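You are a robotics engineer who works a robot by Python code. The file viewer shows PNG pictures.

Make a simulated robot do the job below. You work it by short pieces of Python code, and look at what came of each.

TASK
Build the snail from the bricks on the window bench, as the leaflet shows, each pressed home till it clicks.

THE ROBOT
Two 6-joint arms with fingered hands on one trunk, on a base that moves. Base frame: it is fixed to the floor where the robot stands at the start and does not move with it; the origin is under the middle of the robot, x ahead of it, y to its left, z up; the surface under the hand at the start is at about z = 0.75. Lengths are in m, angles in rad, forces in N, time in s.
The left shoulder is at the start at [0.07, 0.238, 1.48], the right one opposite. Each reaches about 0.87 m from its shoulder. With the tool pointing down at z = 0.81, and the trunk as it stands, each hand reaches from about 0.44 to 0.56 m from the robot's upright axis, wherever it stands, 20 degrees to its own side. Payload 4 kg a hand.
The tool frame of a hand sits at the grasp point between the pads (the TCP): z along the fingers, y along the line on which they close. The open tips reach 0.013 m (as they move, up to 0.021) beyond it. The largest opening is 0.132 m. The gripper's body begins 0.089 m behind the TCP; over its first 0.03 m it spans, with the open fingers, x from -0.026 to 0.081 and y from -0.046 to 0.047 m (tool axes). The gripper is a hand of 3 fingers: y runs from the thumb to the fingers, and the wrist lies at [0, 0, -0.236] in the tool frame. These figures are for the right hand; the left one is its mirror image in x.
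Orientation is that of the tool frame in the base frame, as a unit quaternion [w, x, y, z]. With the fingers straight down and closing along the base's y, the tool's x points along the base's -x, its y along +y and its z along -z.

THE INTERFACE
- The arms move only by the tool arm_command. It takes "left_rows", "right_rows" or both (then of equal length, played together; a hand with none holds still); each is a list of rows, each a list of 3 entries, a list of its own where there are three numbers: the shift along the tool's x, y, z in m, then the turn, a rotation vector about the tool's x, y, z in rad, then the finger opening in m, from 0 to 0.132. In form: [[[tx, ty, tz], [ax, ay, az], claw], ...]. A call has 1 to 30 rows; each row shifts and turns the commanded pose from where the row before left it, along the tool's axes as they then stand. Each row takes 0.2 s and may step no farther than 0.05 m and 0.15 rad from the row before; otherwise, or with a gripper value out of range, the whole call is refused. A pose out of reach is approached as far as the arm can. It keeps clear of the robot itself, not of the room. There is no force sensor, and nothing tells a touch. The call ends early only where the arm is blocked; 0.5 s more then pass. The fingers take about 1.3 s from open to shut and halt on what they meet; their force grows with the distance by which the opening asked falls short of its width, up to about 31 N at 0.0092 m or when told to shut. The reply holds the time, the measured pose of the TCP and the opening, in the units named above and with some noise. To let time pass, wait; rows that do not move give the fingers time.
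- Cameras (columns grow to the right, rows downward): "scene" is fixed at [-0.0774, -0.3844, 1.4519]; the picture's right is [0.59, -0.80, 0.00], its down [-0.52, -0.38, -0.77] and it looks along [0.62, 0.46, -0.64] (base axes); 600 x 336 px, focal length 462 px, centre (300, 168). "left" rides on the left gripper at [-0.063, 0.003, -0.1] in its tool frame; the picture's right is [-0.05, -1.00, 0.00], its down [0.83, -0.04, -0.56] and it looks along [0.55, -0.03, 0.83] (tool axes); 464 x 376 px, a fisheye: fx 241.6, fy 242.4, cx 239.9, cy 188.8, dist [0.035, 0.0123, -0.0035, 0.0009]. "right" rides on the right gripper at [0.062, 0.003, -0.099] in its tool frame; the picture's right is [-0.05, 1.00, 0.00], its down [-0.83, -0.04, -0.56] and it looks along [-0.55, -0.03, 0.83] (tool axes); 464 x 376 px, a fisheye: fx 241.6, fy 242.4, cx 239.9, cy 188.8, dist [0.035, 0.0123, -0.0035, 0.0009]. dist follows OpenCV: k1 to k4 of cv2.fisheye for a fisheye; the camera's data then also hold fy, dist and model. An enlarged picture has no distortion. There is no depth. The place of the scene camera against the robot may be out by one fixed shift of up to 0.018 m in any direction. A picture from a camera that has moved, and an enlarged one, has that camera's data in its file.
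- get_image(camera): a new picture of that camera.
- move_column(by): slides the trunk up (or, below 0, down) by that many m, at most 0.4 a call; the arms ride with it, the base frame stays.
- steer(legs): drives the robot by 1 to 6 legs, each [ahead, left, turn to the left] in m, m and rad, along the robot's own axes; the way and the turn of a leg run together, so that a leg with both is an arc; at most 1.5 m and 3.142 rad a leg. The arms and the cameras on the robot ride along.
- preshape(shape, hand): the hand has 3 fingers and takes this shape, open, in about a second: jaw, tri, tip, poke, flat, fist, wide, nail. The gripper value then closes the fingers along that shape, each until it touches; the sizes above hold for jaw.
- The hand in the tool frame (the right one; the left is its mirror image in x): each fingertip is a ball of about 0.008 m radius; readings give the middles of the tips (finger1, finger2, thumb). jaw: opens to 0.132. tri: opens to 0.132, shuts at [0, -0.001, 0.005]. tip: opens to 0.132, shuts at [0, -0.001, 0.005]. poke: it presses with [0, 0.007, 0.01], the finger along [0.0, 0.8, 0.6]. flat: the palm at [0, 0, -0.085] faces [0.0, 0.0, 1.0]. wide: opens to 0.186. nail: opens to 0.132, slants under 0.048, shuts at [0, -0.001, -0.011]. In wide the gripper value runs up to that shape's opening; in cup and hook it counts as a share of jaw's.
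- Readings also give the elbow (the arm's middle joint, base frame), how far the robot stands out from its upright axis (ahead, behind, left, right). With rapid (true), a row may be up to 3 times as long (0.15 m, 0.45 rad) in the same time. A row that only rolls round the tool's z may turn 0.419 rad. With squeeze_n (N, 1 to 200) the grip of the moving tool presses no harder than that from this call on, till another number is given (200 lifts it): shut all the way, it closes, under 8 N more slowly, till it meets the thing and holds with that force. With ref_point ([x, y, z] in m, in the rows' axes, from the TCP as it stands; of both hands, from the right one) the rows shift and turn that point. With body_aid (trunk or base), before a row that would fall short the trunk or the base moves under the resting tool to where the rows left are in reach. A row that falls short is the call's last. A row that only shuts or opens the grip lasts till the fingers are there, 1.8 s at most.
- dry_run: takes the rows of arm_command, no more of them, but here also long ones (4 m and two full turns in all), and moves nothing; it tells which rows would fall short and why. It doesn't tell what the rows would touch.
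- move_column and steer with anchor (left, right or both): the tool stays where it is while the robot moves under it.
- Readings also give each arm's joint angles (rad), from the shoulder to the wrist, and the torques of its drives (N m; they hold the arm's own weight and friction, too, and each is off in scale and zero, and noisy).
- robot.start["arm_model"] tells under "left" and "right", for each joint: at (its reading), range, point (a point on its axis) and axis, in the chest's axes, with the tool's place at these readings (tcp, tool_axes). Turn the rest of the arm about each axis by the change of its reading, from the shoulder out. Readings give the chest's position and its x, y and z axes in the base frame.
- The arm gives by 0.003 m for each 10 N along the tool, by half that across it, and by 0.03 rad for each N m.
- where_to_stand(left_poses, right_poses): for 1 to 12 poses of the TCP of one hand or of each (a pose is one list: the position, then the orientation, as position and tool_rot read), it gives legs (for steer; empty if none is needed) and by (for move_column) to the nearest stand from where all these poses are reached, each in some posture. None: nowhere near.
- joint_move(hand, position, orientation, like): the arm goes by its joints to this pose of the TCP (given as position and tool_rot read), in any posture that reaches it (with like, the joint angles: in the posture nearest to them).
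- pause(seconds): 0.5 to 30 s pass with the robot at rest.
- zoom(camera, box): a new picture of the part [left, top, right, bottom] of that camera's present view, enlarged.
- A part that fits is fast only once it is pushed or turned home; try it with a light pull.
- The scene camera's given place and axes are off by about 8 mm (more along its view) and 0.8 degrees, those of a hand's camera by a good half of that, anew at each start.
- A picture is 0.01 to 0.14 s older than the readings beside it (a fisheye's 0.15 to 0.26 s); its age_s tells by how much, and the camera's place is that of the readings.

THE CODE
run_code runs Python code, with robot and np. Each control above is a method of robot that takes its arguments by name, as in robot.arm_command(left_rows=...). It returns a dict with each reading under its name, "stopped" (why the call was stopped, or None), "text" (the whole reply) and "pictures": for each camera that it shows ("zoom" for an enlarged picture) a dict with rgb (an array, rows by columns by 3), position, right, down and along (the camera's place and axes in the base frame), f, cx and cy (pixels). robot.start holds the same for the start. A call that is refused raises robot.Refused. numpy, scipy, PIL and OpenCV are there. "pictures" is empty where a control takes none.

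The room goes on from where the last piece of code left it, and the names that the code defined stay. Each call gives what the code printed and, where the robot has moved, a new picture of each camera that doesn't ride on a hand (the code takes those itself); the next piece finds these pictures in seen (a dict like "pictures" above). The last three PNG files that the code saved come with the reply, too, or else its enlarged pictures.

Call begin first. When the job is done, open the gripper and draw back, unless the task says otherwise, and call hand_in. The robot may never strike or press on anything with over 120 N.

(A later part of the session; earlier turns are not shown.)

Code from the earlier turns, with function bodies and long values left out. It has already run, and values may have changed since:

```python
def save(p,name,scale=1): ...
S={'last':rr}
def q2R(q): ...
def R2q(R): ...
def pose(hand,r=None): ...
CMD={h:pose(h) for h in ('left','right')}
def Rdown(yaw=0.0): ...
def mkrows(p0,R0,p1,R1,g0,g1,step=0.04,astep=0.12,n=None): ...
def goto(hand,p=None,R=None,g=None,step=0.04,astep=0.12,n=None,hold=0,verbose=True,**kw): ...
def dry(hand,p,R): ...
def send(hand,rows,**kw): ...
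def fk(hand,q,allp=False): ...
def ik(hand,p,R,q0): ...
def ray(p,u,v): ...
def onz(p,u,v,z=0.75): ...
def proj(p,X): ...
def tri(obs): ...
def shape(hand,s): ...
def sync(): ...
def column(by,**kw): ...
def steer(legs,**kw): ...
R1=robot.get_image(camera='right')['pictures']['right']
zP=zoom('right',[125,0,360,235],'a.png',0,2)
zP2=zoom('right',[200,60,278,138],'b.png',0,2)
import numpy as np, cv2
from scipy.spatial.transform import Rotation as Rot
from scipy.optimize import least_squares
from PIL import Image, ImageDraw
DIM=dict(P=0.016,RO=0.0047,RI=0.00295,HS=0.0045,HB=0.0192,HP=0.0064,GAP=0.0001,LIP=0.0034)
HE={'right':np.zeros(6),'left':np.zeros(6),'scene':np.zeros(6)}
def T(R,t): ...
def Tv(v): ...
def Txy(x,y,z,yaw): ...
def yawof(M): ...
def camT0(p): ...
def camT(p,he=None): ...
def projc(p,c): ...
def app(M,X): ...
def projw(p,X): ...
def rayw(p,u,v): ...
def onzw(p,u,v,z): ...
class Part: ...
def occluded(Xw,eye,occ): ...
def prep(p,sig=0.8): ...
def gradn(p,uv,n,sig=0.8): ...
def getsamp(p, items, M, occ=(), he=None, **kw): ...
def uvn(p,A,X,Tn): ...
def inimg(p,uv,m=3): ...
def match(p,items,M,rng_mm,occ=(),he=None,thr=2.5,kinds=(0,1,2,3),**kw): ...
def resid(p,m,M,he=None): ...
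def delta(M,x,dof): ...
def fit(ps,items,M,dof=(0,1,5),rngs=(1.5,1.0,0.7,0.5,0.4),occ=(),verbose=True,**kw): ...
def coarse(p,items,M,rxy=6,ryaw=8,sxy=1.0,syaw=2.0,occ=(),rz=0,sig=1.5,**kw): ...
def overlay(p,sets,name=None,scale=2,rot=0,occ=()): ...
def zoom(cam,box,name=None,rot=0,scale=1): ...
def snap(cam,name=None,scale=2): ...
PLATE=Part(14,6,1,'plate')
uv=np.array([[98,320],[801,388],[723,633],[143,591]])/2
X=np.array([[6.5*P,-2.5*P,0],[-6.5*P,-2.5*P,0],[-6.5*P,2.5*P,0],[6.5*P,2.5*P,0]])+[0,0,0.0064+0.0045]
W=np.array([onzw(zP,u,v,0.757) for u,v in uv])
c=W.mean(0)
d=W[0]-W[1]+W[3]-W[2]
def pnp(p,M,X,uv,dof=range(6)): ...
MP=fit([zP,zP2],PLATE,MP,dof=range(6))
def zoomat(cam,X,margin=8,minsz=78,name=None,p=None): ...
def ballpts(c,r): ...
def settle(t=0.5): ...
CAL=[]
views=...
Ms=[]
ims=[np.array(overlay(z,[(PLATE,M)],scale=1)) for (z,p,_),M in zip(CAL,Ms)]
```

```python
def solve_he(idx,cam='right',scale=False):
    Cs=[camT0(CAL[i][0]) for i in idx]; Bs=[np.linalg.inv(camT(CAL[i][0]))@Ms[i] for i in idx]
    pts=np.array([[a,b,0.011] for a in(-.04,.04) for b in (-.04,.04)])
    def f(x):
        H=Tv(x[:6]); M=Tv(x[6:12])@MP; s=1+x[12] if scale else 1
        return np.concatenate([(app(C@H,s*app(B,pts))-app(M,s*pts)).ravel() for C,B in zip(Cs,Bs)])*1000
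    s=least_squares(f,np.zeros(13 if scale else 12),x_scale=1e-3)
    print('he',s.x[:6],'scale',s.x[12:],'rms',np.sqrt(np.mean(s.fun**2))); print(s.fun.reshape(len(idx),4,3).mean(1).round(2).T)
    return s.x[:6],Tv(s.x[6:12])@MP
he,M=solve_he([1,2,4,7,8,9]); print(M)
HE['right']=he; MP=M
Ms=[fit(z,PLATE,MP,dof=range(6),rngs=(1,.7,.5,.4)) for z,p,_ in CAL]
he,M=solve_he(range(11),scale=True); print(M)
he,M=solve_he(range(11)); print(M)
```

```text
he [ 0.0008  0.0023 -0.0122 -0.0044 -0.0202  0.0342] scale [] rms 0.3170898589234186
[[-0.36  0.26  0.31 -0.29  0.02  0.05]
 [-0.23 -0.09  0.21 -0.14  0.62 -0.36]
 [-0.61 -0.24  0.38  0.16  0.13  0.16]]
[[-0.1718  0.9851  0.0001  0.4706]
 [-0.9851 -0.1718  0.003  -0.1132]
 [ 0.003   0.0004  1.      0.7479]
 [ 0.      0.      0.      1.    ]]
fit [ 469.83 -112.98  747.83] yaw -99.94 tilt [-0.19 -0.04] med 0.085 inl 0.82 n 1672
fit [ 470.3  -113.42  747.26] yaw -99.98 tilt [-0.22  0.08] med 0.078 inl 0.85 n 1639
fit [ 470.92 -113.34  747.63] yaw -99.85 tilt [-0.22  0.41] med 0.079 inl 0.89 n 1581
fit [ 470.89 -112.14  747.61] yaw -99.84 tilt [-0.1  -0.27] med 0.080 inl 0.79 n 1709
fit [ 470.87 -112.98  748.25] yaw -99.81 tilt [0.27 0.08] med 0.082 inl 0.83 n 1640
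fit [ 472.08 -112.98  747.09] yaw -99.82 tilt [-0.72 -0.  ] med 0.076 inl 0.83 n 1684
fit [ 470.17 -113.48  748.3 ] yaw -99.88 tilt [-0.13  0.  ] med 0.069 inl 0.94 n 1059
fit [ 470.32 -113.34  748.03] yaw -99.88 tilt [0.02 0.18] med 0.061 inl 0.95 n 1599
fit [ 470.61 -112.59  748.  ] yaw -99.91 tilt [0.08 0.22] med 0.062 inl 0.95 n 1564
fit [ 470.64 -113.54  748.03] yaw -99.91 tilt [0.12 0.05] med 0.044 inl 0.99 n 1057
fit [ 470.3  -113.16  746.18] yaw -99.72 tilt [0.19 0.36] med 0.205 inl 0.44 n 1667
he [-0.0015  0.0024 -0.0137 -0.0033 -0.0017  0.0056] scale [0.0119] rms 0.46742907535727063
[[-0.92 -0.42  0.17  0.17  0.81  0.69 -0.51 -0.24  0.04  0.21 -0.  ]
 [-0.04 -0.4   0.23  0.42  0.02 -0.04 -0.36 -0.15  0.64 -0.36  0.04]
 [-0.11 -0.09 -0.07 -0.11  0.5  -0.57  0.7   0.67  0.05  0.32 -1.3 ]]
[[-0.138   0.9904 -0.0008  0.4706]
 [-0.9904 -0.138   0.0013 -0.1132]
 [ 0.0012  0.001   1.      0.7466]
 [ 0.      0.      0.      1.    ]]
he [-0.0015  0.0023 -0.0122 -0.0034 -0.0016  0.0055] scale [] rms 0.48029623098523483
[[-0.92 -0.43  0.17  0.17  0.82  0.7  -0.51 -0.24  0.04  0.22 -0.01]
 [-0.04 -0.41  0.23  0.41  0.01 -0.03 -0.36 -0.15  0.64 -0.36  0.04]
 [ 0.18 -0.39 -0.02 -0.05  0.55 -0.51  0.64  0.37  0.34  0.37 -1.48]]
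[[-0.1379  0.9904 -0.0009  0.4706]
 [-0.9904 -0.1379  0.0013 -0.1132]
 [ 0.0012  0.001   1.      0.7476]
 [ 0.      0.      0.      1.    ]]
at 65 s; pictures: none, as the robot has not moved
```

```python
HE['right']=he; MP=M
def fitms(p,items,M,dof=(0,1,5),offs=None,occ=(),**kw):
    p0=p if isinstance(p,dict) else p[0]
    d=M[:3,3]-camT(p0)[:3,3]; d[2]=0; d/=np.linalg.norm(d)+1e-9; e=np.cross([0,0,1],d)
    best=None
    for a,b in (offs or [(0,0),(1.5,0),(-1.5,0),(3,0),(0,1.5),(0,-1.5)]):
        M1=M.copy(); M1[:3,3]+=(a*d+b*e)/1000
        M1=fit(p,items,M1,dof=dof,occ=occ,verbose=False,rngs=(1.2,0.8,0.5),**kw)
        if best is None or fit.q['inl']>best[0]: best=(fit.q['inl'],M1)
    return fit(p,items,best[1],dof=dof,occ=occ,rngs=(0.5,0.4),**kw)
Ms[10]=fitms(CAL[10][0],PLATE,MP,dof=range(6))
for x,y,z,yw,ty,tx in [(0.475,-0.19,0.81,-180,0,0),(0.475,-0.03,0.81,-180,0,0),(0.475,-0.02,0.80,-98,0,0),(0.475,-0.19,0.80,-98,0,0),(0.475,-0.11,0.82,-98,0.3,0),(0.475,-0.11,0.82,-98,-0.2,0),(0.475,-0.11,0.82,-98,0,0.3),(0.475,-0.11,0.82,-98,0,-0.3),(0.475,-0.19,0.80,-8,0,0),(0.475,-0.03,0.80,-8,0,0)]:
    R=Rot.from_rotvec([tx,ty,0]).as_matrix()@Rdown(np.radians(yw))
    r=goto('right',[x,y,z],R); settle()
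    if S['bad']: continue
    p=snap('right')
    CAL.append((zoomat('right',ballpts([x,y,0.76],0.045),p=p),p,pose('right')))
    Ms.append(fitms(CAL[-1][0],PLATE,MP,dof=range(6)))
he,M=solve_he(range(len(CAL)),scale=True); print(M)
he,M=solve_he(range(len(CAL))); print(M)
save(CAL[-1][0],'a.png')
```

```text
fit [ 468.91 -112.81  746.35] yaw -97.90 tilt [ 0.24 -0.05] med 0.066 inl 0.91 n 1683
right at [ 0.4766 -0.1902  0.8093] err mm [ 1.6 -0.2 -0.7] rot err [-0.     0.004 -0.   ] grip 0.1314 t 65.9
fit [ 470.95 -111.81  748.15] yaw -97.99 tilt [ 0.07 -0.19] med 0.057 inl 0.90 n 1239
STOPPED: None ["right hand out of reach, approached as far as the arm can: row 4 (row 4: the arm would meet the robot's body; short by 0.011 m and 0.0 rad)"]
right at [ 0.4757 -0.044   0.81  ] err mm [  0.7 -14.    0. ] rot err [-0.002  0.004 -0.   ] grip 0.1314 t 67.8
STOPPED: None ["right hand out of reach, approached as far as the arm can: row 1 (row 1: the arm would meet the robot's body; short by 0.002 m and 0.105 rad)"]
right at [ 0.4758 -0.0435  0.8099] err mm [  0.8 -23.5   9.9] rot err [-0.003  0.003 -1.413] grip 0.1314 t 68.9
right at [ 0.4737 -0.1892  0.7994] err mm [-1.3  0.8 -0.6] rot err [ 0.004 -0.002  0.002] grip 0.1314 t 72.4
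fit [ 470.69 -113.03  747.59] yaw -97.97 tilt [0.17 0.13] med 0.048 inl 0.97 n 1060
right at [ 0.4741 -0.1101  0.8194] err mm [-0.9 -0.1 -0.6] rot err [-0.005 -0.001 -0.001] grip 0.1314 t 74.0
fit [ 471.16 -112.12  747.11] yaw -98.04 tilt [0.11 0.04] med 0.049 inl 0.96 n 1451
right at [ 0.4748 -0.1089  0.8181] err mm [-0.2  1.1 -1.9] rot err [ 0.001 -0.009 -0.004] grip 0.1314 t 75.9
fit [ 469.39 -113.82  746.99] yaw -97.90 tilt [ 0.18 -0.05] med 0.063 inl 0.97 n 1339
right at [ 0.4744 -0.1097  0.8204] err mm [-0.6  0.3  0.4] rot err [ 0.002 -0.003 -0.004] grip 0.1314 t 77.7
fit [ 471.59 -111.64  748.21] yaw -97.96 tilt [0.1 0. ] med 0.062 inl 0.94 n 1312
right at [ 0.4753 -0.1078  0.8199] err mm [ 0.3  2.2 -0.1] rot err [ 0.023 -0.009  0.002] grip 0.1314 t 79.7
fit [ 470.19 -113.45  747.42] yaw -98.01 tilt [0.01 0.04] med 0.053 inl 0.98 n 1528
right at [ 0.475  -0.1881  0.7978] err mm [ 0.   1.9 -2.2] rot err [ 0.021 -0.01   0.004] grip 0.1314 t 83.5
fit [ 470.89 -112.8   748.07] yaw -97.98 tilt [-0.13  0.2 ] med 0.086 inl 0.92 n 1035
STOPPED: None ["right hand out of reach, approached as far as the arm can: row 4 (row 4: the arm would meet the robot's body; short by 0.006 m and 0.0 rad)"]
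right at [ 0.4757 -0.0377  0.8016] err mm [ 0.7 -7.7  1.6] rot err [ 0.024 -0.006 -0.001] grip 0.1314 t 85.4
he [-0.0019  0.0024 -0.0119 -0.002   0.0016  0.0026] scale [-0.0035] rms 0.8108474117527915
[[-0.96 -0.44  0.18  0.12  0.27  1.15 -0.46 -0.13  0.23  0.38 -1.34  0.33 -0.03  0.82 -0.99  1.28 -0.27 -0.14]
 [-0.07 -0.54 -0.3   0.66 -0.1  -0.04 -0.45 -0.3   0.52 -0.61 -0.06  0.62 -0.29  0.99 -0.85  1.35 -0.38 -0.16]
 [ 0.28 -0.47  0.03 -0.04  0.62 -0.54  0.63  0.29  0.43  0.39 -1.35  0.37 -0.07 -0.59 -0.68  0.57 -0.29  0.42]]
[[-0.1529  0.9882 -0.0005  0.4705]
 [-0.9882 -0.1529 -0.0001 -0.1128]
 [-0.0002  0.0005  1.      0.748 ]
 [ 0.      0.      0.      1.    ]]
he [-0.0019  0.0024 -0.0124 -0.002   0.0016  0.0026] scale [] rms 0.8136376039553826
[[-0.97 -0.45  0.17  0.1   0.25  1.14 -0.45 -0.12  0.24  0.39 -1.34  0.33 -0.02  0.83 -0.98  1.3  -0.26 -0.16]
 [-0.11 -0.57 -0.33  0.63 -0.14 -0.07 -0.49 -0.35  0.47 -0.67 -0.13  0.84 -0.06  0.93 -0.9   1.3  -0.43  0.08]
 [ 0.17 -0.4  -0.   -0.08  0.59 -0.57  0.63  0.36  0.33  0.36 -1.32  0.4   0.01 -0.59 -0.67  0.57 -0.29  0.5 ]]
[[-0.1529  0.9882 -0.0005  0.4705]
 [-0.9882 -0.1529 -0.0001 -0.1128]
 [-0.0002  0.0005  1.      0.7478]
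 [ 0.      0.      0.      1.    ]]
at 86 s; pictures: scene, a.png
```

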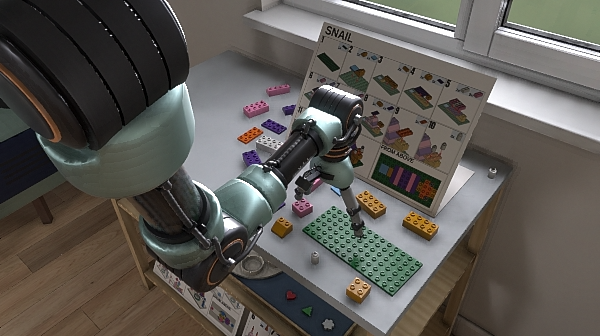

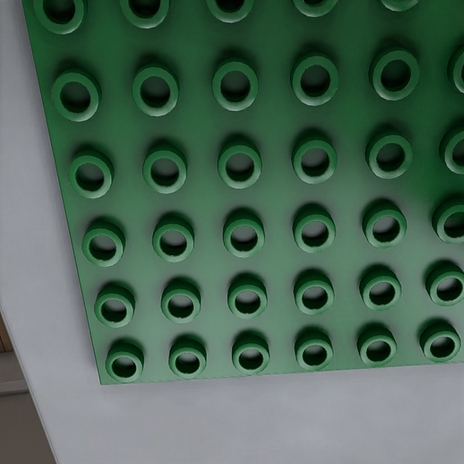

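```python
sync()
Ms=[]
for z,p,_ in CAL:
    Ms.append(fitms(z,PLATE,MP,dof=range(6),offs=[(0,0),(1.5,0),(-1.5,0)]))
he,M=solve_he(range(len(CAL)),scale=True); print(M)
he,M=solve_he(range(len(CAL))); print(M)
# radii
for k in (0,1):
    rs=[]
    for (z,p,_),M1 in zip(CAL,Ms):
        m=match(z,[(PLATE,np.eye(4))],M1,0.4); r_=resid(z,m,M1); rs.append(np.median(r_[m['K']==k]))
    print(k,np.round(rs,2))
```

```text
fit [ 469.73 -113.22  747.75] yaw -97.98 tilt [-0.13 -0.02] med 0.085 inl 0.82 n 1672
fit [ 470.23 -113.62  747.17] yaw -98.02 tilt [-0.17  0.1 ] med 0.079 inl 0.85 n 1639
fit [ 470.83 -112.96  747.55] yaw -97.94 tilt [-0.17  0.  ] med 0.079 inl 0.89 n 1581
fit [ 470.8  -112.78  747.52] yaw -97.90 tilt [-0.02  0.04] med 0.080 inl 0.80 n 1709
fit [ 471.48 -113.2   748.11] yaw -97.90 tilt [-0.16  0.11] med 0.082 inl 0.83 n 1640
fit [ 471.36 -113.21  747.06] yaw -97.94 tilt [-0.17  0.01] med 0.077 inl 0.83 n 1684
fit [ 470.14 -113.54  748.21] yaw -97.92 tilt [-0.08 -0.03] med 0.069 inl 0.94 n 1059
fit [ 470.38 -113.36  747.94] yaw -97.92 tilt [0.04 0.13] med 0.061 inl 0.95 n 1600
fit [ 470.66 -112.58  747.91] yaw -97.95 tilt [0.1  0.17] med 0.062 inl 0.95 n 1564
fit [ 470.83 -113.55  747.93] yaw -97.95 tilt [ 0.09 -0.  ] med 0.044 inl 0.99 n 1057
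fit [ 468.91 -112.81  746.35] yaw -97.90 tilt [ 0.24 -0.05] med 0.066 inl 0.91 n 1683
fit [ 470.95 -111.81  748.15] yaw -97.99 tilt [ 0.07 -0.19] med 0.057 inl 0.90 n 1239
fit [ 470.69 -113.03  747.59] yaw -97.97 tilt [0.17 0.13] med 0.048 inl 0.97 n 1060
fit [ 471.16 -112.12  747.11] yaw -98.04 tilt [0.11 0.04] med 0.049 inl 0.96 n 1451
fit [ 469.39 -113.82  746.99] yaw -97.90 tilt [ 0.18 -0.05] med 0.063 inl 0.97 n 1339
fit [ 471.59 -111.64  748.21] yaw -97.96 tilt [0.1 0. ] med 0.062 inl 0.94 n 1312
fit [ 470.19 -113.45  747.42] yaw -98.01 tilt [0.01 0.04] med 0.053 inl 0.98 n 1528
fit [ 470.89 -112.8   748.07] yaw -97.98 tilt [-0.13  0.2 ] med 0.086 inl 0.92 n 1035
he [-0.0016  0.0024 -0.0119 -0.0029  0.0002  0.0051] scale [-0.0037] rms 0.5887892640383522
[[-1.   -0.5   0.13  0.06  0.76  0.6  -0.46 -0.1   0.26  0.46 -1.5   0.4   0.15  0.79 -1.05  1.19 -0.27  0.08]
 [-0.14 -0.58  0.12  0.28 -0.17 -0.1  -0.45 -0.3   0.51 -0.63 -0.01  0.66 -0.28  0.94 -0.81  1.33 -0.36 -0.03]
 [ 0.25 -0.52 -0.02 -0.07  0.54 -0.53  0.59  0.24  0.4   0.35 -1.3   0.41 -0.08 -0.54 -0.61  0.62 -0.22  0.48]]
[[-0.1371  0.9906 -0.0004  0.4706]
 [-0.9906 -0.1371  0.0001 -0.1129]
 [ 0.0001  0.0004  1.      0.7481]
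 [ 0.      0.      0.      1.    ]]
he [-0.0016  0.0024 -0.0124 -0.0029  0.0002  0.0052] scale [] rms 0.5930685929848402
[[-1.02 -0.51  0.12  0.05  0.75  0.58 -0.45 -0.09  0.27  0.47 -1.5   0.39  0.17  0.81 -1.04  1.2  -0.26  0.06]
 [-0.18 -0.61  0.08  0.24 -0.2  -0.14 -0.48 -0.34  0.46 -0.7  -0.08  0.88 -0.04  0.88 -0.86  1.28 -0.42  0.23]
 [ 0.14 -0.44 -0.05 -0.11  0.51 -0.57  0.59  0.32  0.29  0.32 -1.26  0.44 -0.01 -0.54 -0.61  0.62 -0.22  0.57]]
[[-0.1371  0.9906 -0.0004  0.4706]
 [-0.9906 -0.1371  0.0001 -0.1129]
 [ 0.      0.0004  1.      0.7478]
 [ 0.      0.      0.      1.    ]]
0 [ 0.05  0.04  0.04  0.05  0.04  0.04  0.03  0.01  0.01  0.01  0.02  0.01  0.    0.    0.01  0.01 -0.    0.05]
1 [-0.1  -0.08 -0.11 -0.08 -0.09 -0.08 -0.1  -0.09 -0.1  -0.09 -0.1  -0.09 -0.08 -0.08 -0.1  -0.1  -0.08 -0.1 ]
at 86 s; pictures: none, as the robot has not moved
```

```python
HE['right']=he; MP=M; ZT=0.7478
R1['cam']='right'
B24=Part(4,2,3); B22=Part(2,2,3); B23=Part(3,2,3); S22=Part(2,2,3,'slope'); S24=Part(4,2,3,'slope'); P46=Part(6,4,1,'plate'); P24=Part(4,2,1,'plate'); T22=Part(2,2,1,'tile'); RB=Part(1,1,3,'round'); RP=Part(1,1,1,'round')
def init2(p,uva,uvb,ztop,side=0.0,sc=2):
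    # a->b is the part's +x; side = local y of that line
    a=onzw(p,uva[0]/sc,uva[1]/sc,ZT+ztop); b=onzw(p,uvb[0]/sc,uvb[1]/sc,ZT+ztop); c=(a+b)/2; d=b-a
    M=Txy(c[0],c[1],ZT,np.arctan2(d[1],d[0]))@Txy(0,-side,0,0); return M
OB={}
OB['orA']=[B24,init2(R1,(331,397),(413,399),0.0237,-0.008)]
OB['orB']=[B24,init2(R1,(520,371),(598,387),0.0237,-0.008)]
for k in OB: print(k,OB[k][1][:3,3],np.degrees(yawof(OB[k][1])))
def corners(part,M):
    V,_,_=part.poly(); return app(M,np.r_[V,V+[0,0,0.004]])
def go(p=None,R=None,hand='right',**kw):
    CMD[hand]=pose(hand)
    return goto(hand,p,R,**kw)
r=go([0.53,-0.17,0.82],Rdown(np.radians(-50))); settle()
p=snap('right','r.png')
```

```text
orA [ 0.5672 -0.1814  0.7478] 85.27784606747247
orB [ 0.5607 -0.0691  0.7478] 73.22417895124698
right at [ 0.528  -0.1676  0.8183] err mm [-2.   2.4 -1.7] rot err [-0.002  0.001 -0.005] grip 0.1314 t 87.7
at 88 s; pictures: scene, r.png
```

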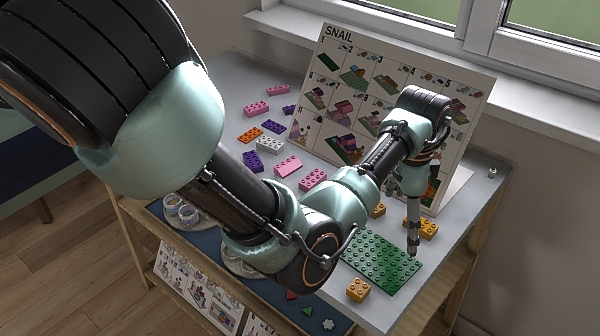

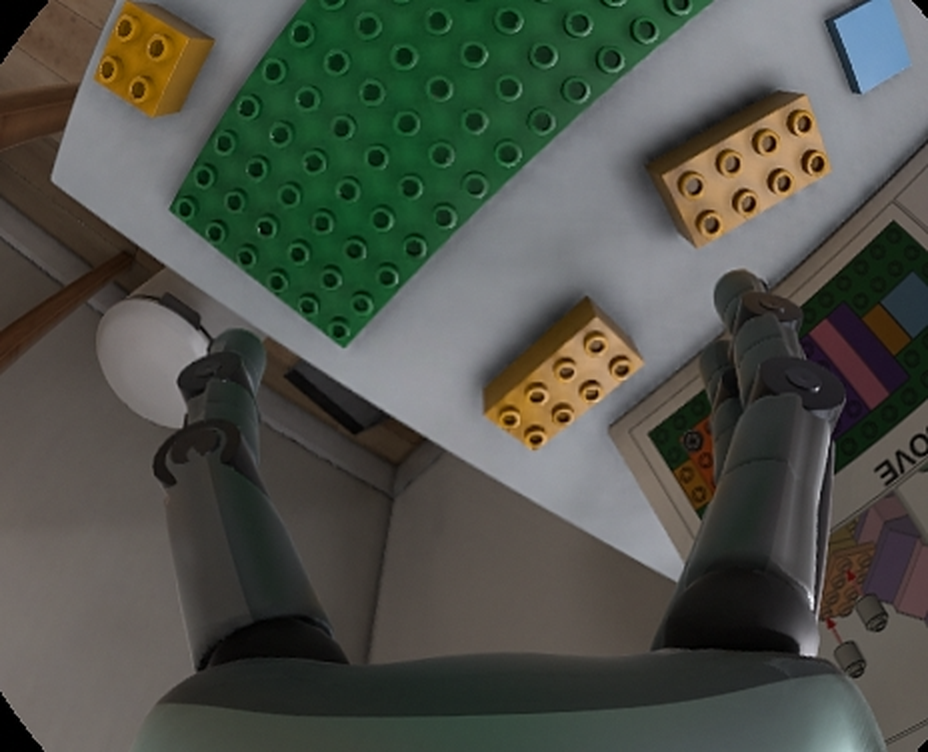

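```python
OB['orA']=[B24,init2(p,(509,418),(597,344),0.0237,0.008)]
OB['orB']=[B24,init2(p,(692,185),(801,123),0.0237,0.008)]
zs={}
for k in ('orA','orB'):
    print(k,OB[k][1][:3,3],np.degrees(yawof(OB[k][1])))
    zs[k]=zoomat('right',corners(*OB[k]),p=p)
    OB[k][1]=fitms(zs[k],OB[k][0],OB[k][1],dof=(0,1,2,5))
overlay(zs['orA'],[OB['orA']],'a.png');overlay(zs['orB'],[OB['orB']],'b.png')
```

```text
orA [ 0.5828 -0.1839  0.7478] 84.27555361944243
fit [ 584.45 -185.33  746.64] yaw 84.52 tilt [0. 0.] med 0.092 inl 0.81 n 421
orB [ 0.5764 -0.0734  0.7478] 71.64134009167056
fit [578.28 -72.57 746.58] yaw 71.77 tilt [0. 0.] med 0.115 inl 0.78 n 421
at 88 s; pictures: a.png, b.png
```

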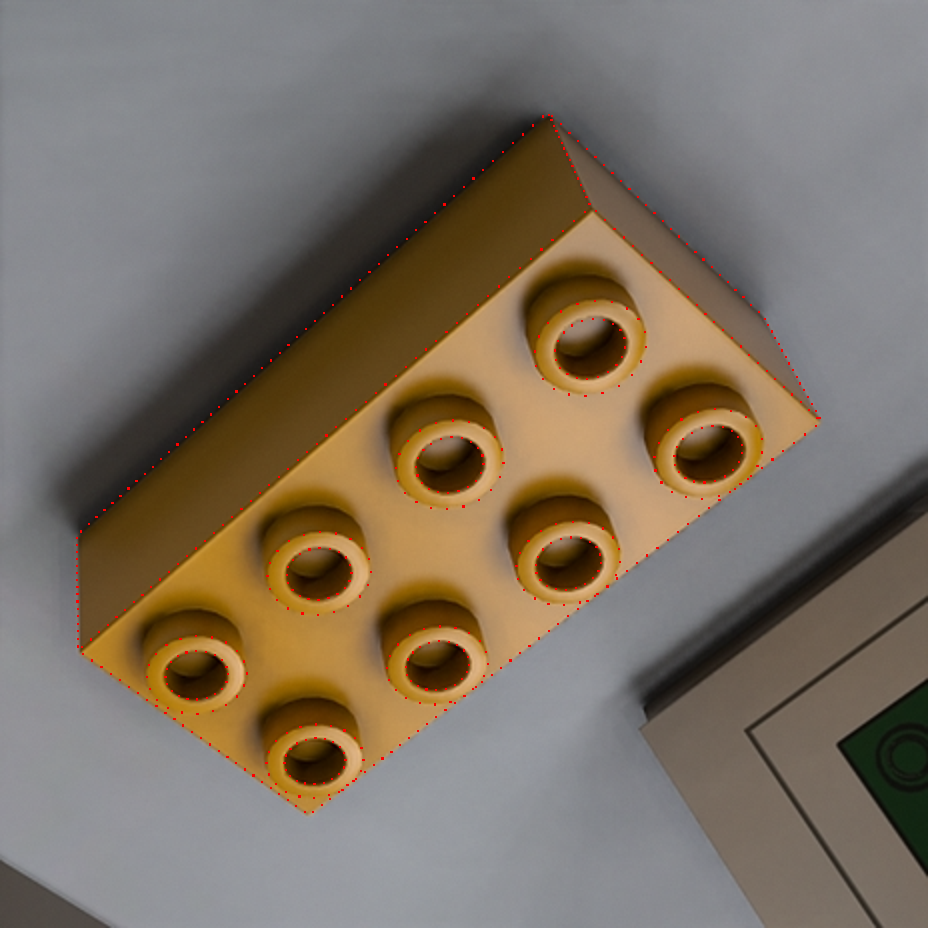

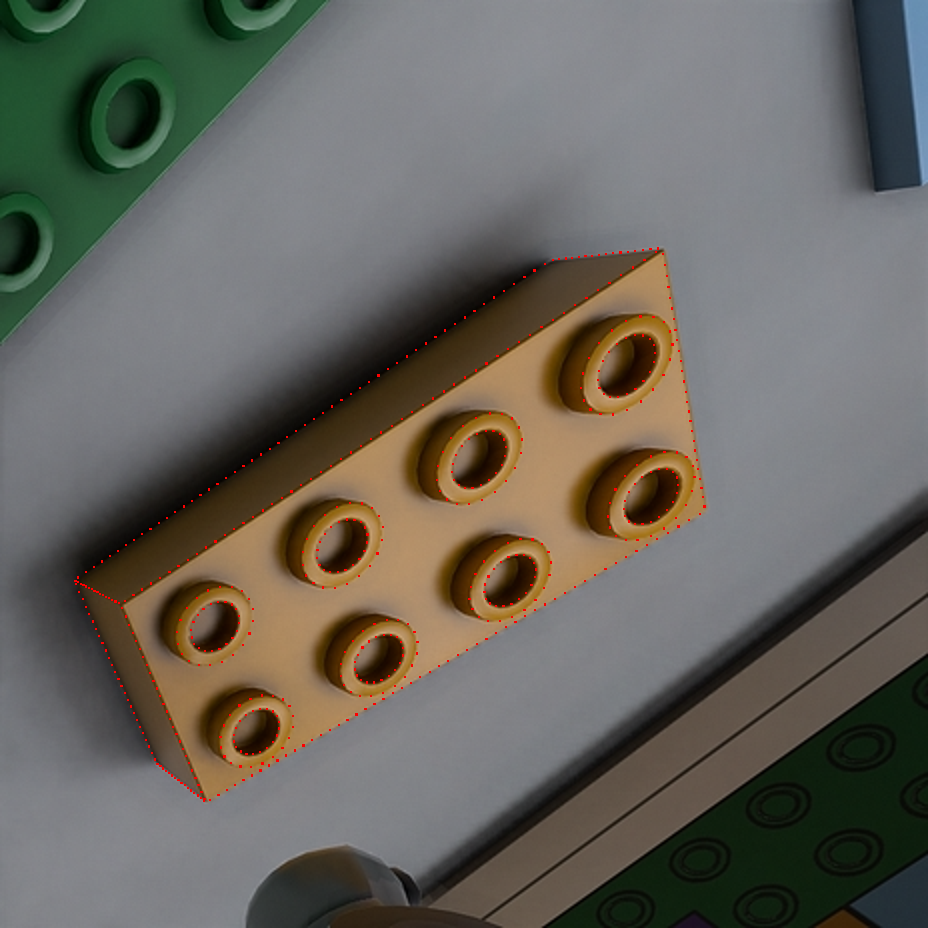

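```python
def fitdims(sets,keys):
    for it in range(3):
        ms=[]
        for z,part,M in sets:
            eye=app(np.linalg.inv(M),camT(z)[:3,3])[0]
            X,Tn,K=part.samples(eye); m=match(z,[(part,np.eye(4))],M,0.5)
            idx=np.array([np.argmin(np.linalg.norm(X-x,axis=1)) for x in m['X']]); J=[]
            for k in keys:
                DIM[k]+=1e-7; X2=part.samples(eye)[0]; DIM[k]-=1e-7; J.append(((X2-X)/1e-7)[idx])
            ms.append((m,np.array(J)))
        def f(x):
            out=[]
            for i,((z,part,M),(m,J)) in enumerate(zip(sets,ms)):
                m2=dict(m); m2['X']=m['X']+np.tensordot(x[:len(keys)]/1000,J,1)
                out.append(resid(z,m2,delta(M,x[len(keys)+4*i:len(keys)+4*i+4],(0,1,2,5)))*m['w'])
            return np.concatenate(out)
        s=least_squares(f,np.zeros(len(keys)+4*len(sets)),loss='cauchy',f_scale=0.1)
        for k,v in zip(keys,s.x): DIM[k]+=v/1000
        sets=[(z,part,delta(M,s.x[len(keys)+4*i:len(keys)+4*i+4],(0,1,2,5))) for i,(z,part,M) in enumerate(sets)]
        print({k:round(DIM[k]*1000,2) for k in keys},np.median(abs(s.fun)),[M[2,3].round(4) for _,_,M in sets])
fitdims([(zs[k],OB[k][0],OB[k][1]) for k in zs]+[(CAL[i][0],PLATE,Ms[i]) for i in (7,12,13)],['RO','RI','HS','HB','GAP'])
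r=go([0.46,-0.12,0.84],Rdown(0))
r=steer([[0,0.13,0]]); settle()
p=snap('right','r.png')
```

```text
{'RO': np.float64(4.61), 'RI': np.float64(2.96), 'HS': np.float64(4.04), 'HB': np.float64(19.33), 'GAP': np.float64(0.36)} 0.03381735815010672 [np.float64(0.7478), np.float64(0.7479), np.float64(0.7486), np.float64(0.7482), np.float64(0.7477)]
{'RO': np.float64(4.61), 'RI': np.float64(2.96), 'HS': np.float64(4.03), 'HB': np.float64(19.32), 'GAP': np.float64(0.36)} 0.030443093059733552 [np.float64(0.7478), np.float64(0.748), np.float64(0.7486), np.float64(0.7482), np.float64(0.7477)]
{'RO': np.float64(4.61), 'RI': np.float64(2.96), 'HS': np.float64(4.03), 'HB': np.float64(19.32), 'GAP': np.float64(0.36)} 0.030372563393683782 [np.float64(0.7478), np.float64(0.748), np.float64(0.7486), np.float64(0.7482), np.float64(0.7477)]
right at [ 0.4592 -0.1196  0.8418] err mm [-0.8  0.4  1.8] rot err [-0.002 -0.002  0.006] grip 0.1314 t 90.3
base [-0.002, 0.2575, 0.002] stopped None R [0.4597, 0.0128, 0.8431] L [0.478, 0.6785, 0.9101] out [0.565, 0.235, 0.503, 0.332]
at 93 s; pictures: scene, r.png
```

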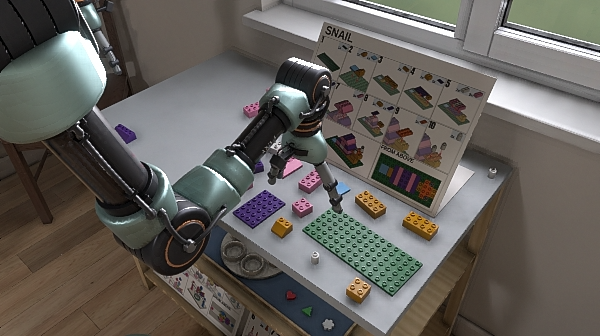

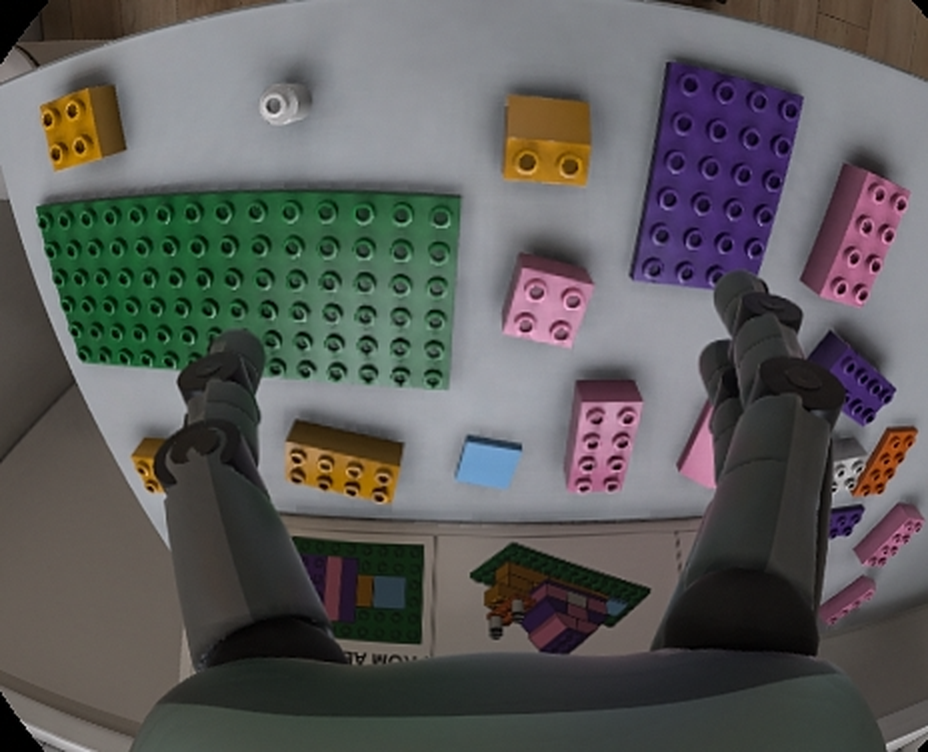

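```python
DIM.update(RO=0.0046,RI=0.00297,HS=0.004,HB=0.0192,GAP=0.00033)
OB['oslope']=[S22,init2(p,(526,162),(569,166),0.0232,-0.008)]
OB['tile']=[T22,init2(p,(465,440),(521,448),0.0064,0.0157)]
OB['p46']=[P46,init2(p,(690,83),(652,269),0.0104,-0.024)]
OB['pink22']=[B22,init2(p,(536,291),(574,299),0.0232,0.008)]
OB['pinkA']=[B24,init2(p,(596,417),(586,484),0.0232,-0.008)]
OB['pinkB']=[B24,init2(p,(878,194),(843,289),0.0232,-0.008)]
ims=[]
for k in ('oslope','tile','p46','pink22','pinkA','pinkB'):
    zs[k]=zoomat('right',corners(*OB[k]),p=p)
    print(k,end=' ')
    OB[k][1]=fitms(zs[k],OB[k][0],OB[k][1],dof=(0,1,5))
    ims.append(np.array(overlay(zs[k],[OB[k]],scale=1)))
def sheet(ims,name='a.png',n=3):
    ims=[np.array(i) for i in ims]
    h=max(i.shape[0] for i in ims); w=max(i.shape[1] for i in ims)
    ims=[np.pad(i,((0,h-i.shape[0]),(0,w-i.shape[1]),(0,0))) for i in ims]
    n=min(n,len(ims))
    while len(ims)%n: ims.append(ims[0]*0)
    Image.fromarray(np.vstack([np.hstack(ims[i:i+n]) for i in range(0,len(ims),n)])).save(name)
sheet(ims)
zp=zoomat('right',ballpts([0.48,-0.04,0.76],0.045),p=p); M=fitms(zp,PLATE,MP,dof=range(6))
```

```text
oslope fit [415.01  39.44 747.8 ] yaw 84.03 tilt [0. 0.] med 0.108 inl 0.72 n 186
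tile fit [587.71   9.53 747.8 ] yaw 73.74 tilt [0. 0.] med 0.066 inl 0.83 n 99
p46 fit [434.09 116.47 747.8 ] yaw -6.55 tilt [0. 0.] med 0.111 inl 0.79 n 977
pink22 fit [484.91  39.24 747.8 ] yaw 73.62 tilt [0. 0.] med 0.062 inl 0.90 n 245
pinkA fit [567.82  71.3  747.8 ] yaw -2.85 tilt [0. 0.] med 0.085 inl 0.86 n 421
pinkB fit [451.65 195.99 747.8 ] yaw -11.16 tilt [0. 0.] med 0.090 inl 0.78 n 397
fit [ 470.48 -112.36  748.33] yaw -97.89 tilt [-0.12  0.05] med 0.058 inl 0.89 n 1381
at 93 s; pictures: a.png
```

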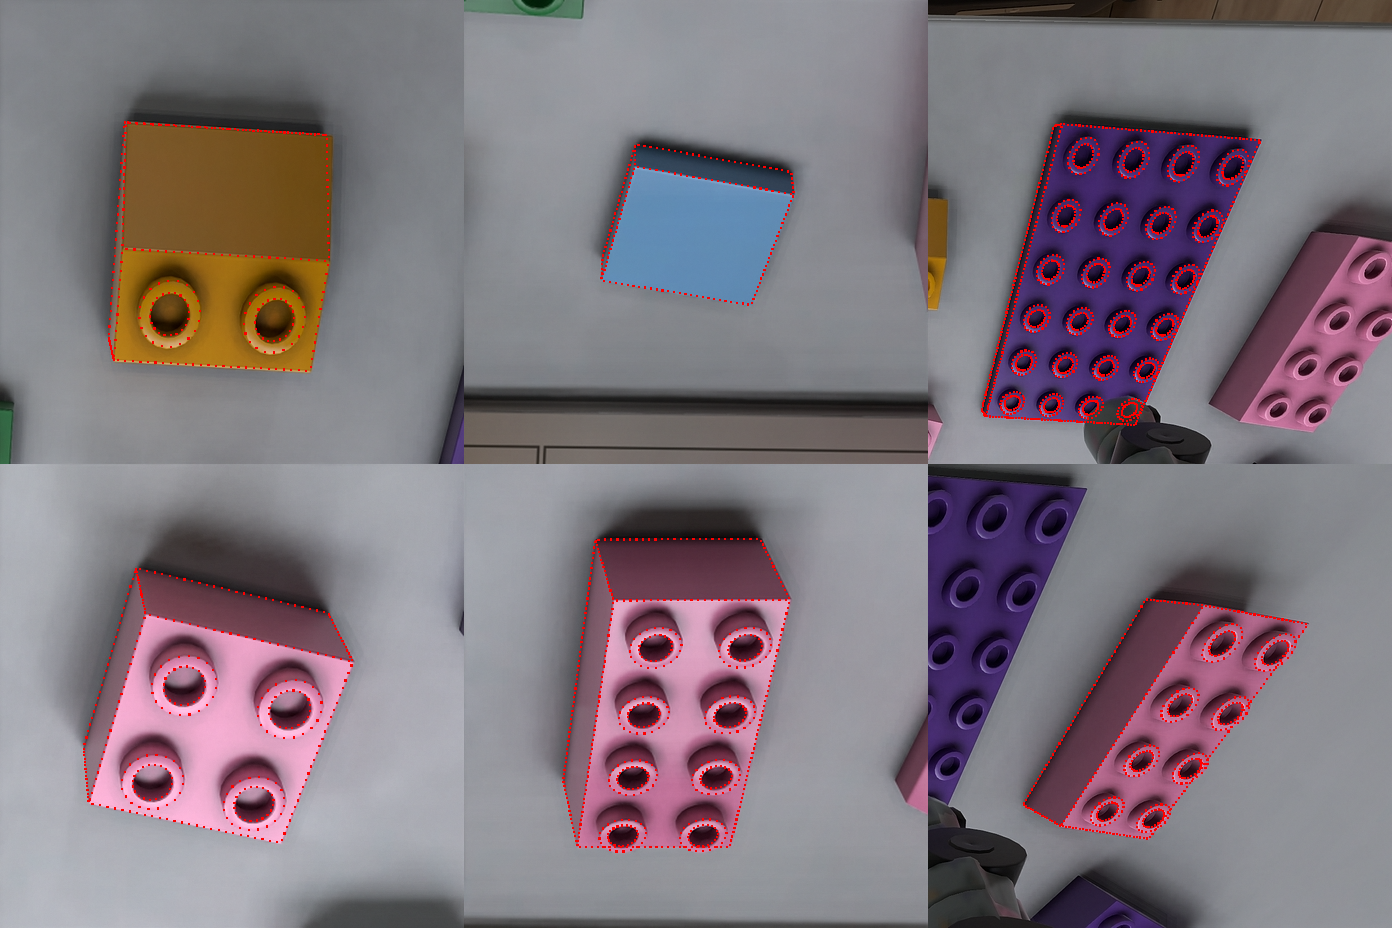

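```python
def TT(hand='right'):
    p,R=pose(hand); return T(R,p)
def grasp_pose(M,off=(0,0,0.0175),gyaw=0.0):
    # gyaw=0: closing along the part's y; off = TCP in the part frame
    G=M@T(Rdown(gyaw),off); return G[:3,3],G[:3,:3]
def go(p=None,R=None,hand='right',fine=0,**kw):
    CMD[hand]=pose(hand)
    p=CMD[hand][0] if p is None else np.array(p,float); R=CMD[hand][1] if R is None else R
    v=kw.pop('verbose',True)
    r=goto(hand,p,R,verbose=v and not fine,**kw)
    for i in range(fine):
        if S['bad']: break
        CMD[hand]=pose(hand); r=goto(hand,p,R,verbose=v and i==fine-1)
    return r
part,M=OB['oslope']
gp,gR=grasp_pose(M,(0,-0.003,0.0175),np.radians(-90))
print(gp,np.degrees(yawof(T(gR,gp)))-180)
r=go(gp+[0,0,0.035],gR,g=0.048); settle()
p=snap('right','r.png')
z=zoomat('right',corners(part,M),p=p); M=fitms(z,part,M,dof=(0,1,2,5)); overlay(z,[(part,M)],'a.png')
```

```text
[0.418  0.0391 0.7653] -5.96928911645665
right at [0.419  0.0387 0.7994] err mm [ 1.  -0.4 -0.9] rot err [-0.002  0.    -0.002] grip 0.0993 t 93.4
fit [413.98  38.99 748.73] yaw 84.16 tilt [0. 0.] med 0.063 inl 0.80 n 162
at 94 s; pictures: scene, r.png, a.png
```

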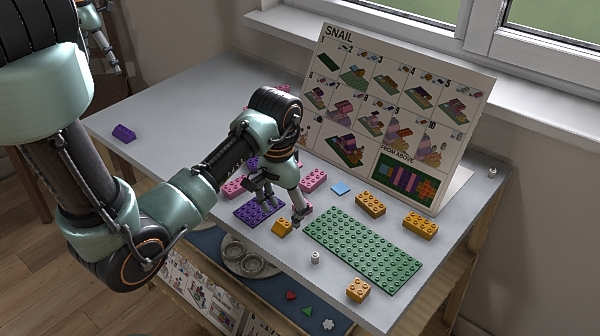

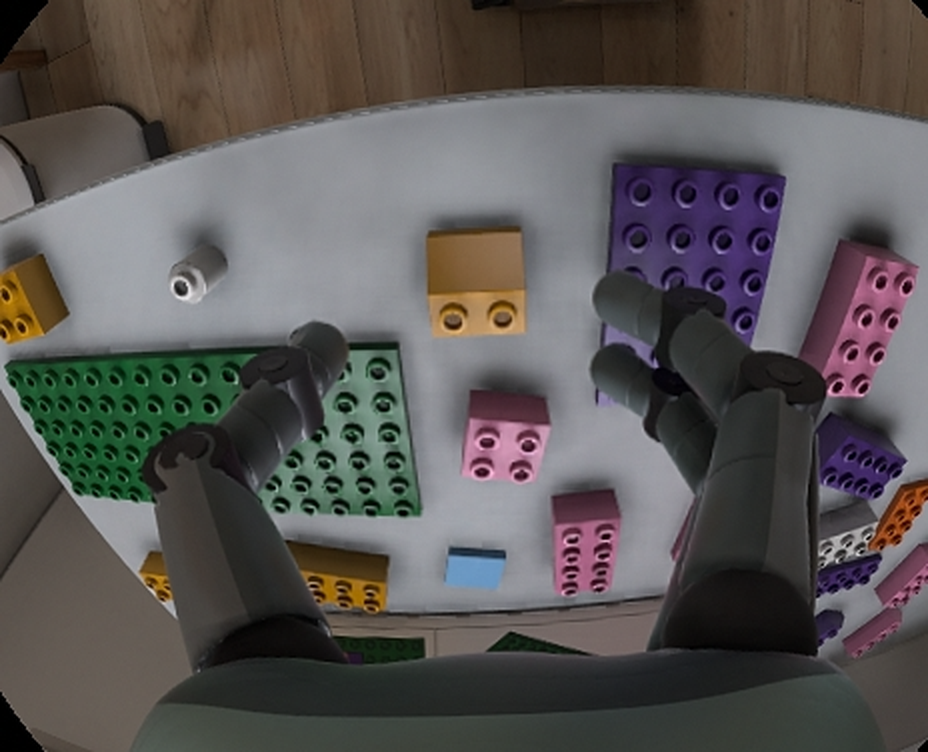

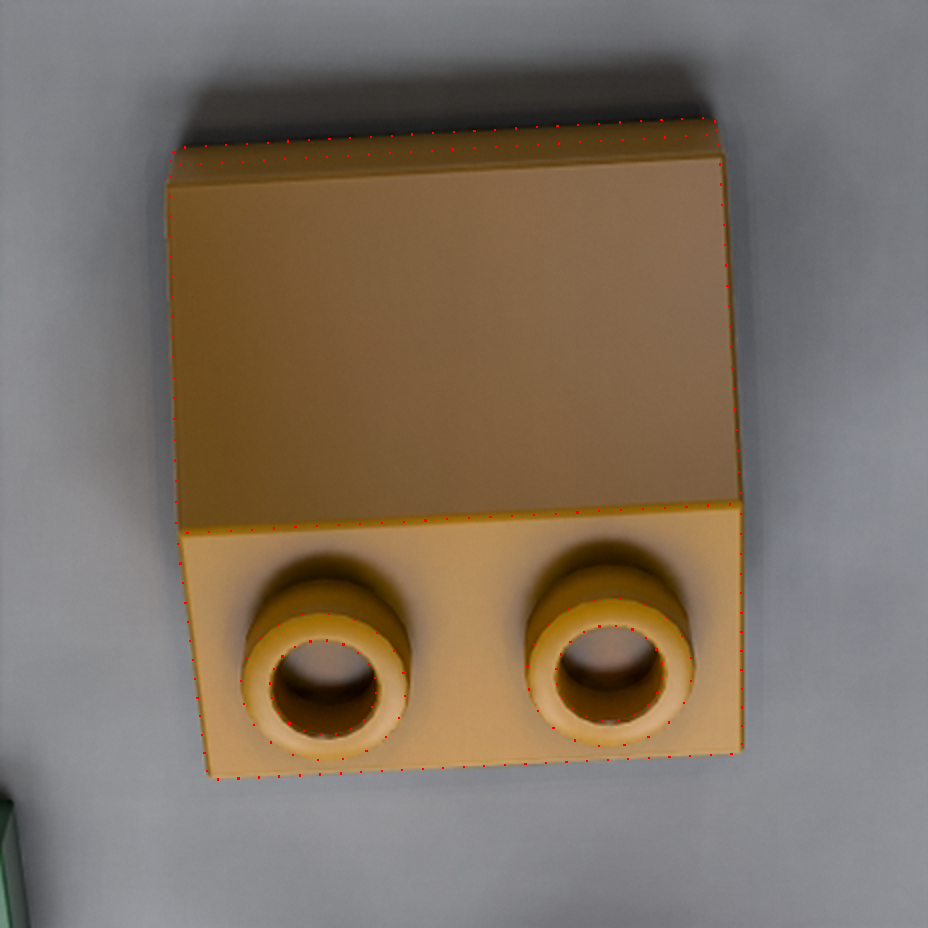

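```python
best=[]
for lip in np.arange(5.5,9.1,0.4):
    DIM['LIP']=lip/1000; M1=fit(z,part,M,dof=(0,1,2,5),verbose=False); best.append((round(fit.q['inl'],2),round(fit.q['med'],3),round(lip,1)))
print(best); DIM['LIP']=max(best)[2]/1000
M=fit(z,part,M,dof=(0,1,2,5))
gp,gR=grasp_pose(M,(0,-0.002,0.0175),np.radians(-90))
r=go(gp,gR,step=0.012,fine=1); settle()
z=zoomat('right',corners(part,M)); M=fitms(z,part,M,dof=(0,1,2,5)); print('in tool',np.linalg.inv(TT())@M); overlay(z,[(part,M)],'a.png')
print(S['last']['right_fingertips'],S['last']['right_grip_width'])
p=snap('right','r.png')
```

```text
[(0.92, 0.058, np.float64(5.5)), (0.9, 0.047, np.float64(5.9)), (0.87, 0.061, np.float64(6.3)), (0.86, 0.057, np.float64(6.7)), (0.96, 0.07, np.float64(7.1)), (0.95, 0.04, np.float64(7.5)), (0.92, 0.056, np.float64(7.9)), (0.83, 0.06, np.float64(8.3)), (0.84, 0.062, np.float64(8.7))]
fit [414.05  39.05 748.64] yaw 83.96 tilt [0. 0.] med 0.070 inl 0.96 n 162
right at [0.4148 0.038  0.7661] err mm [-1.2 -0.8 -0. ] rot err [ 0.     0.002 -0.001] grip 0.048 t 95.8
fit [415.02  38.23 747.84] yaw 83.90 tilt [0. 0.] med 0.051 inl 0.99 n 162
in tool [[-0.0005  1.      0.002   0.0001]
 [ 1.      0.0005 -0.0001  0.0003]
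 [-0.0001  0.002  -1.      0.0185]
 [ 0.      0.      0.      1.    ]]
[[0.0117, 0.031, 0.0053], [-0.012, 0.0326, 0.0051], [-0.0011, -0.0325, 0.0044]] 0.048
at 96 s; pictures: scene, a.png, r.png
```

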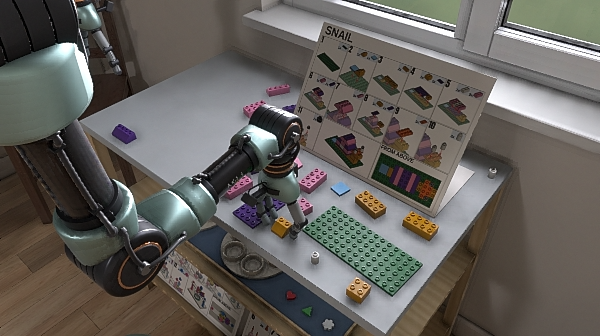

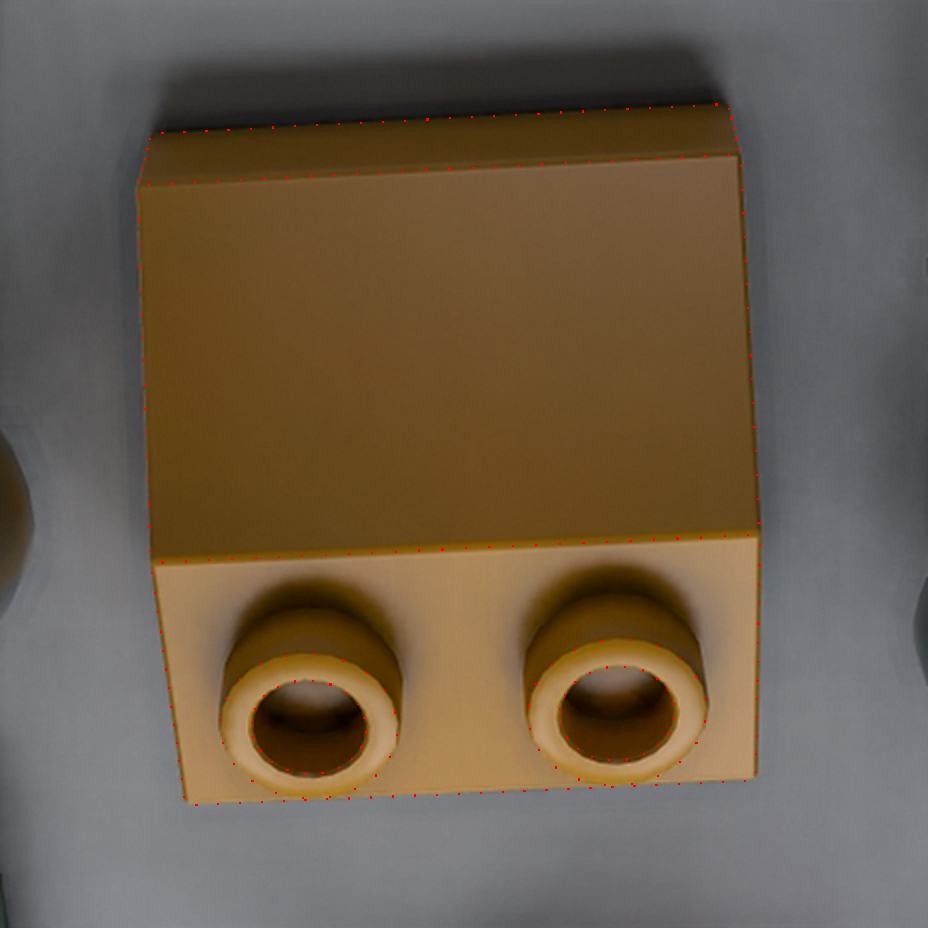

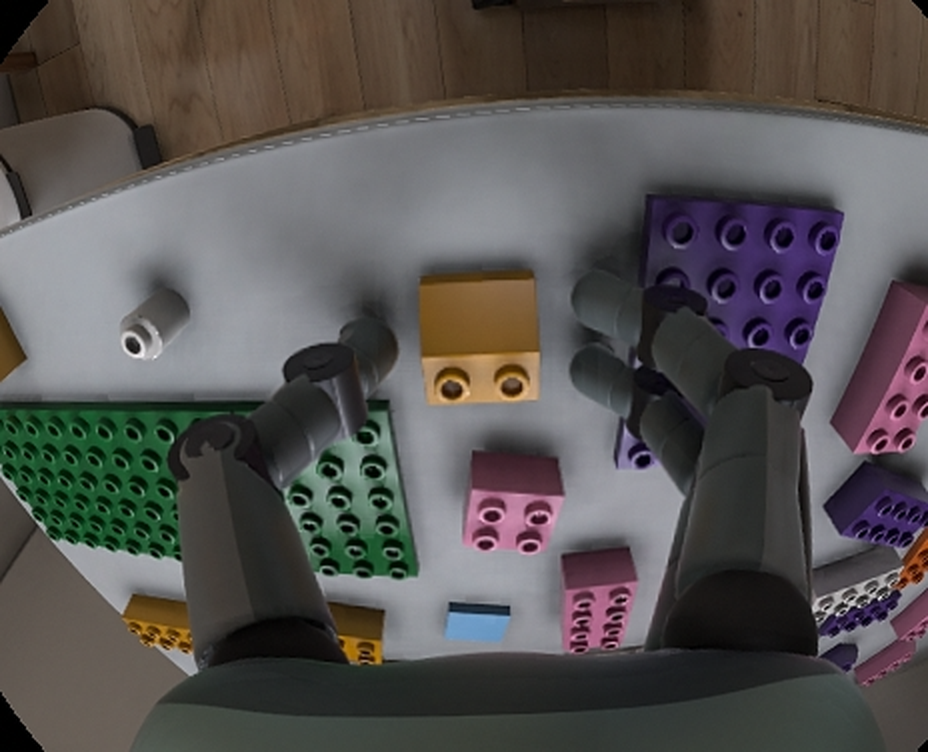

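```python
DIM['LIP']=0.0074
def rel(d,hand='right',drot=None,**kw):
    # shift of the commanded pose, in base axes
    p0,R0=CMD[hand]
    R=R0 if drot is None else Rot.from_rotvec(drot).as_matrix()@R0
    kw.setdefault('verbose',False)
    return goto(hand,p0+np.array(d),R,**kw)
def grip(g,sq=None,hand='right',hold=1):
    kw={} if sq is None else dict(squeeze_n=sq)
    r=goto(hand,g=g,hold=hold,verbose=False,**kw); print('grip',r[hand+'_grip_width'],np.round(np.array(r[hand+'_fingertips'])*1000,1).tolist()); return r
rel([0.002,0,-0.001]); settle()
z=zoomat('right',corners(part,M)); M=fitms(z,part,M,dof=(0,1,2,5)); print('in tool',(np.linalg.inv(TT())@M)[:3,3]*1000)
grip(0.0,12)
z=zoomat('right',corners(part,M)); M=fitms(z,part,M,dof=range(6)); print('in tool',(np.linalg.inv(TT())@M)[:3,3]*1000)
G=np.linalg.inv(TT())@M
rel([0,0,0.04],step=0.01); settle()
z=zoomat('right',corners(part,TT()@G)); M=fitms(z,part,TT()@G,dof=range(6)); G=np.linalg.inv(TT())@M; print('in tool',G)
overlay(z,[(part,M)],'a.png'); p=snap('right','r.png')
```

```text
fit [414.4   38.68 749.34] yaw 83.75 tilt [0. 0.] med 0.043 inl 0.95 n 162
in tool [ 1.7204 -0.5068 17.1651]
grip 0.0281 [[12.1, 21.3, 5.0], [-11.6, 20.7, 4.9], [0.2, -23.0, 4.1]]
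fit [414.62  39.81 749.44] yaw 83.85 tilt [0.45 0.87] med 0.046 inl 0.94 n 162
in tool [ 1.6284  0.7362 16.9668]
fit [413.47  41.28 787.75] yaw 83.97 tilt [0.32 0.41] med 0.047 inl 0.94 n 162
in tool [[ 0.0008  1.     -0.0028  0.0029]
 [ 1.     -0.0008  0.0076  0.0014]
 [ 0.0076 -0.0028 -1.      0.018 ]
 [ 0.      0.      0.      1.    ]]
at 101 s; pictures: scene, a.png, r.png
```

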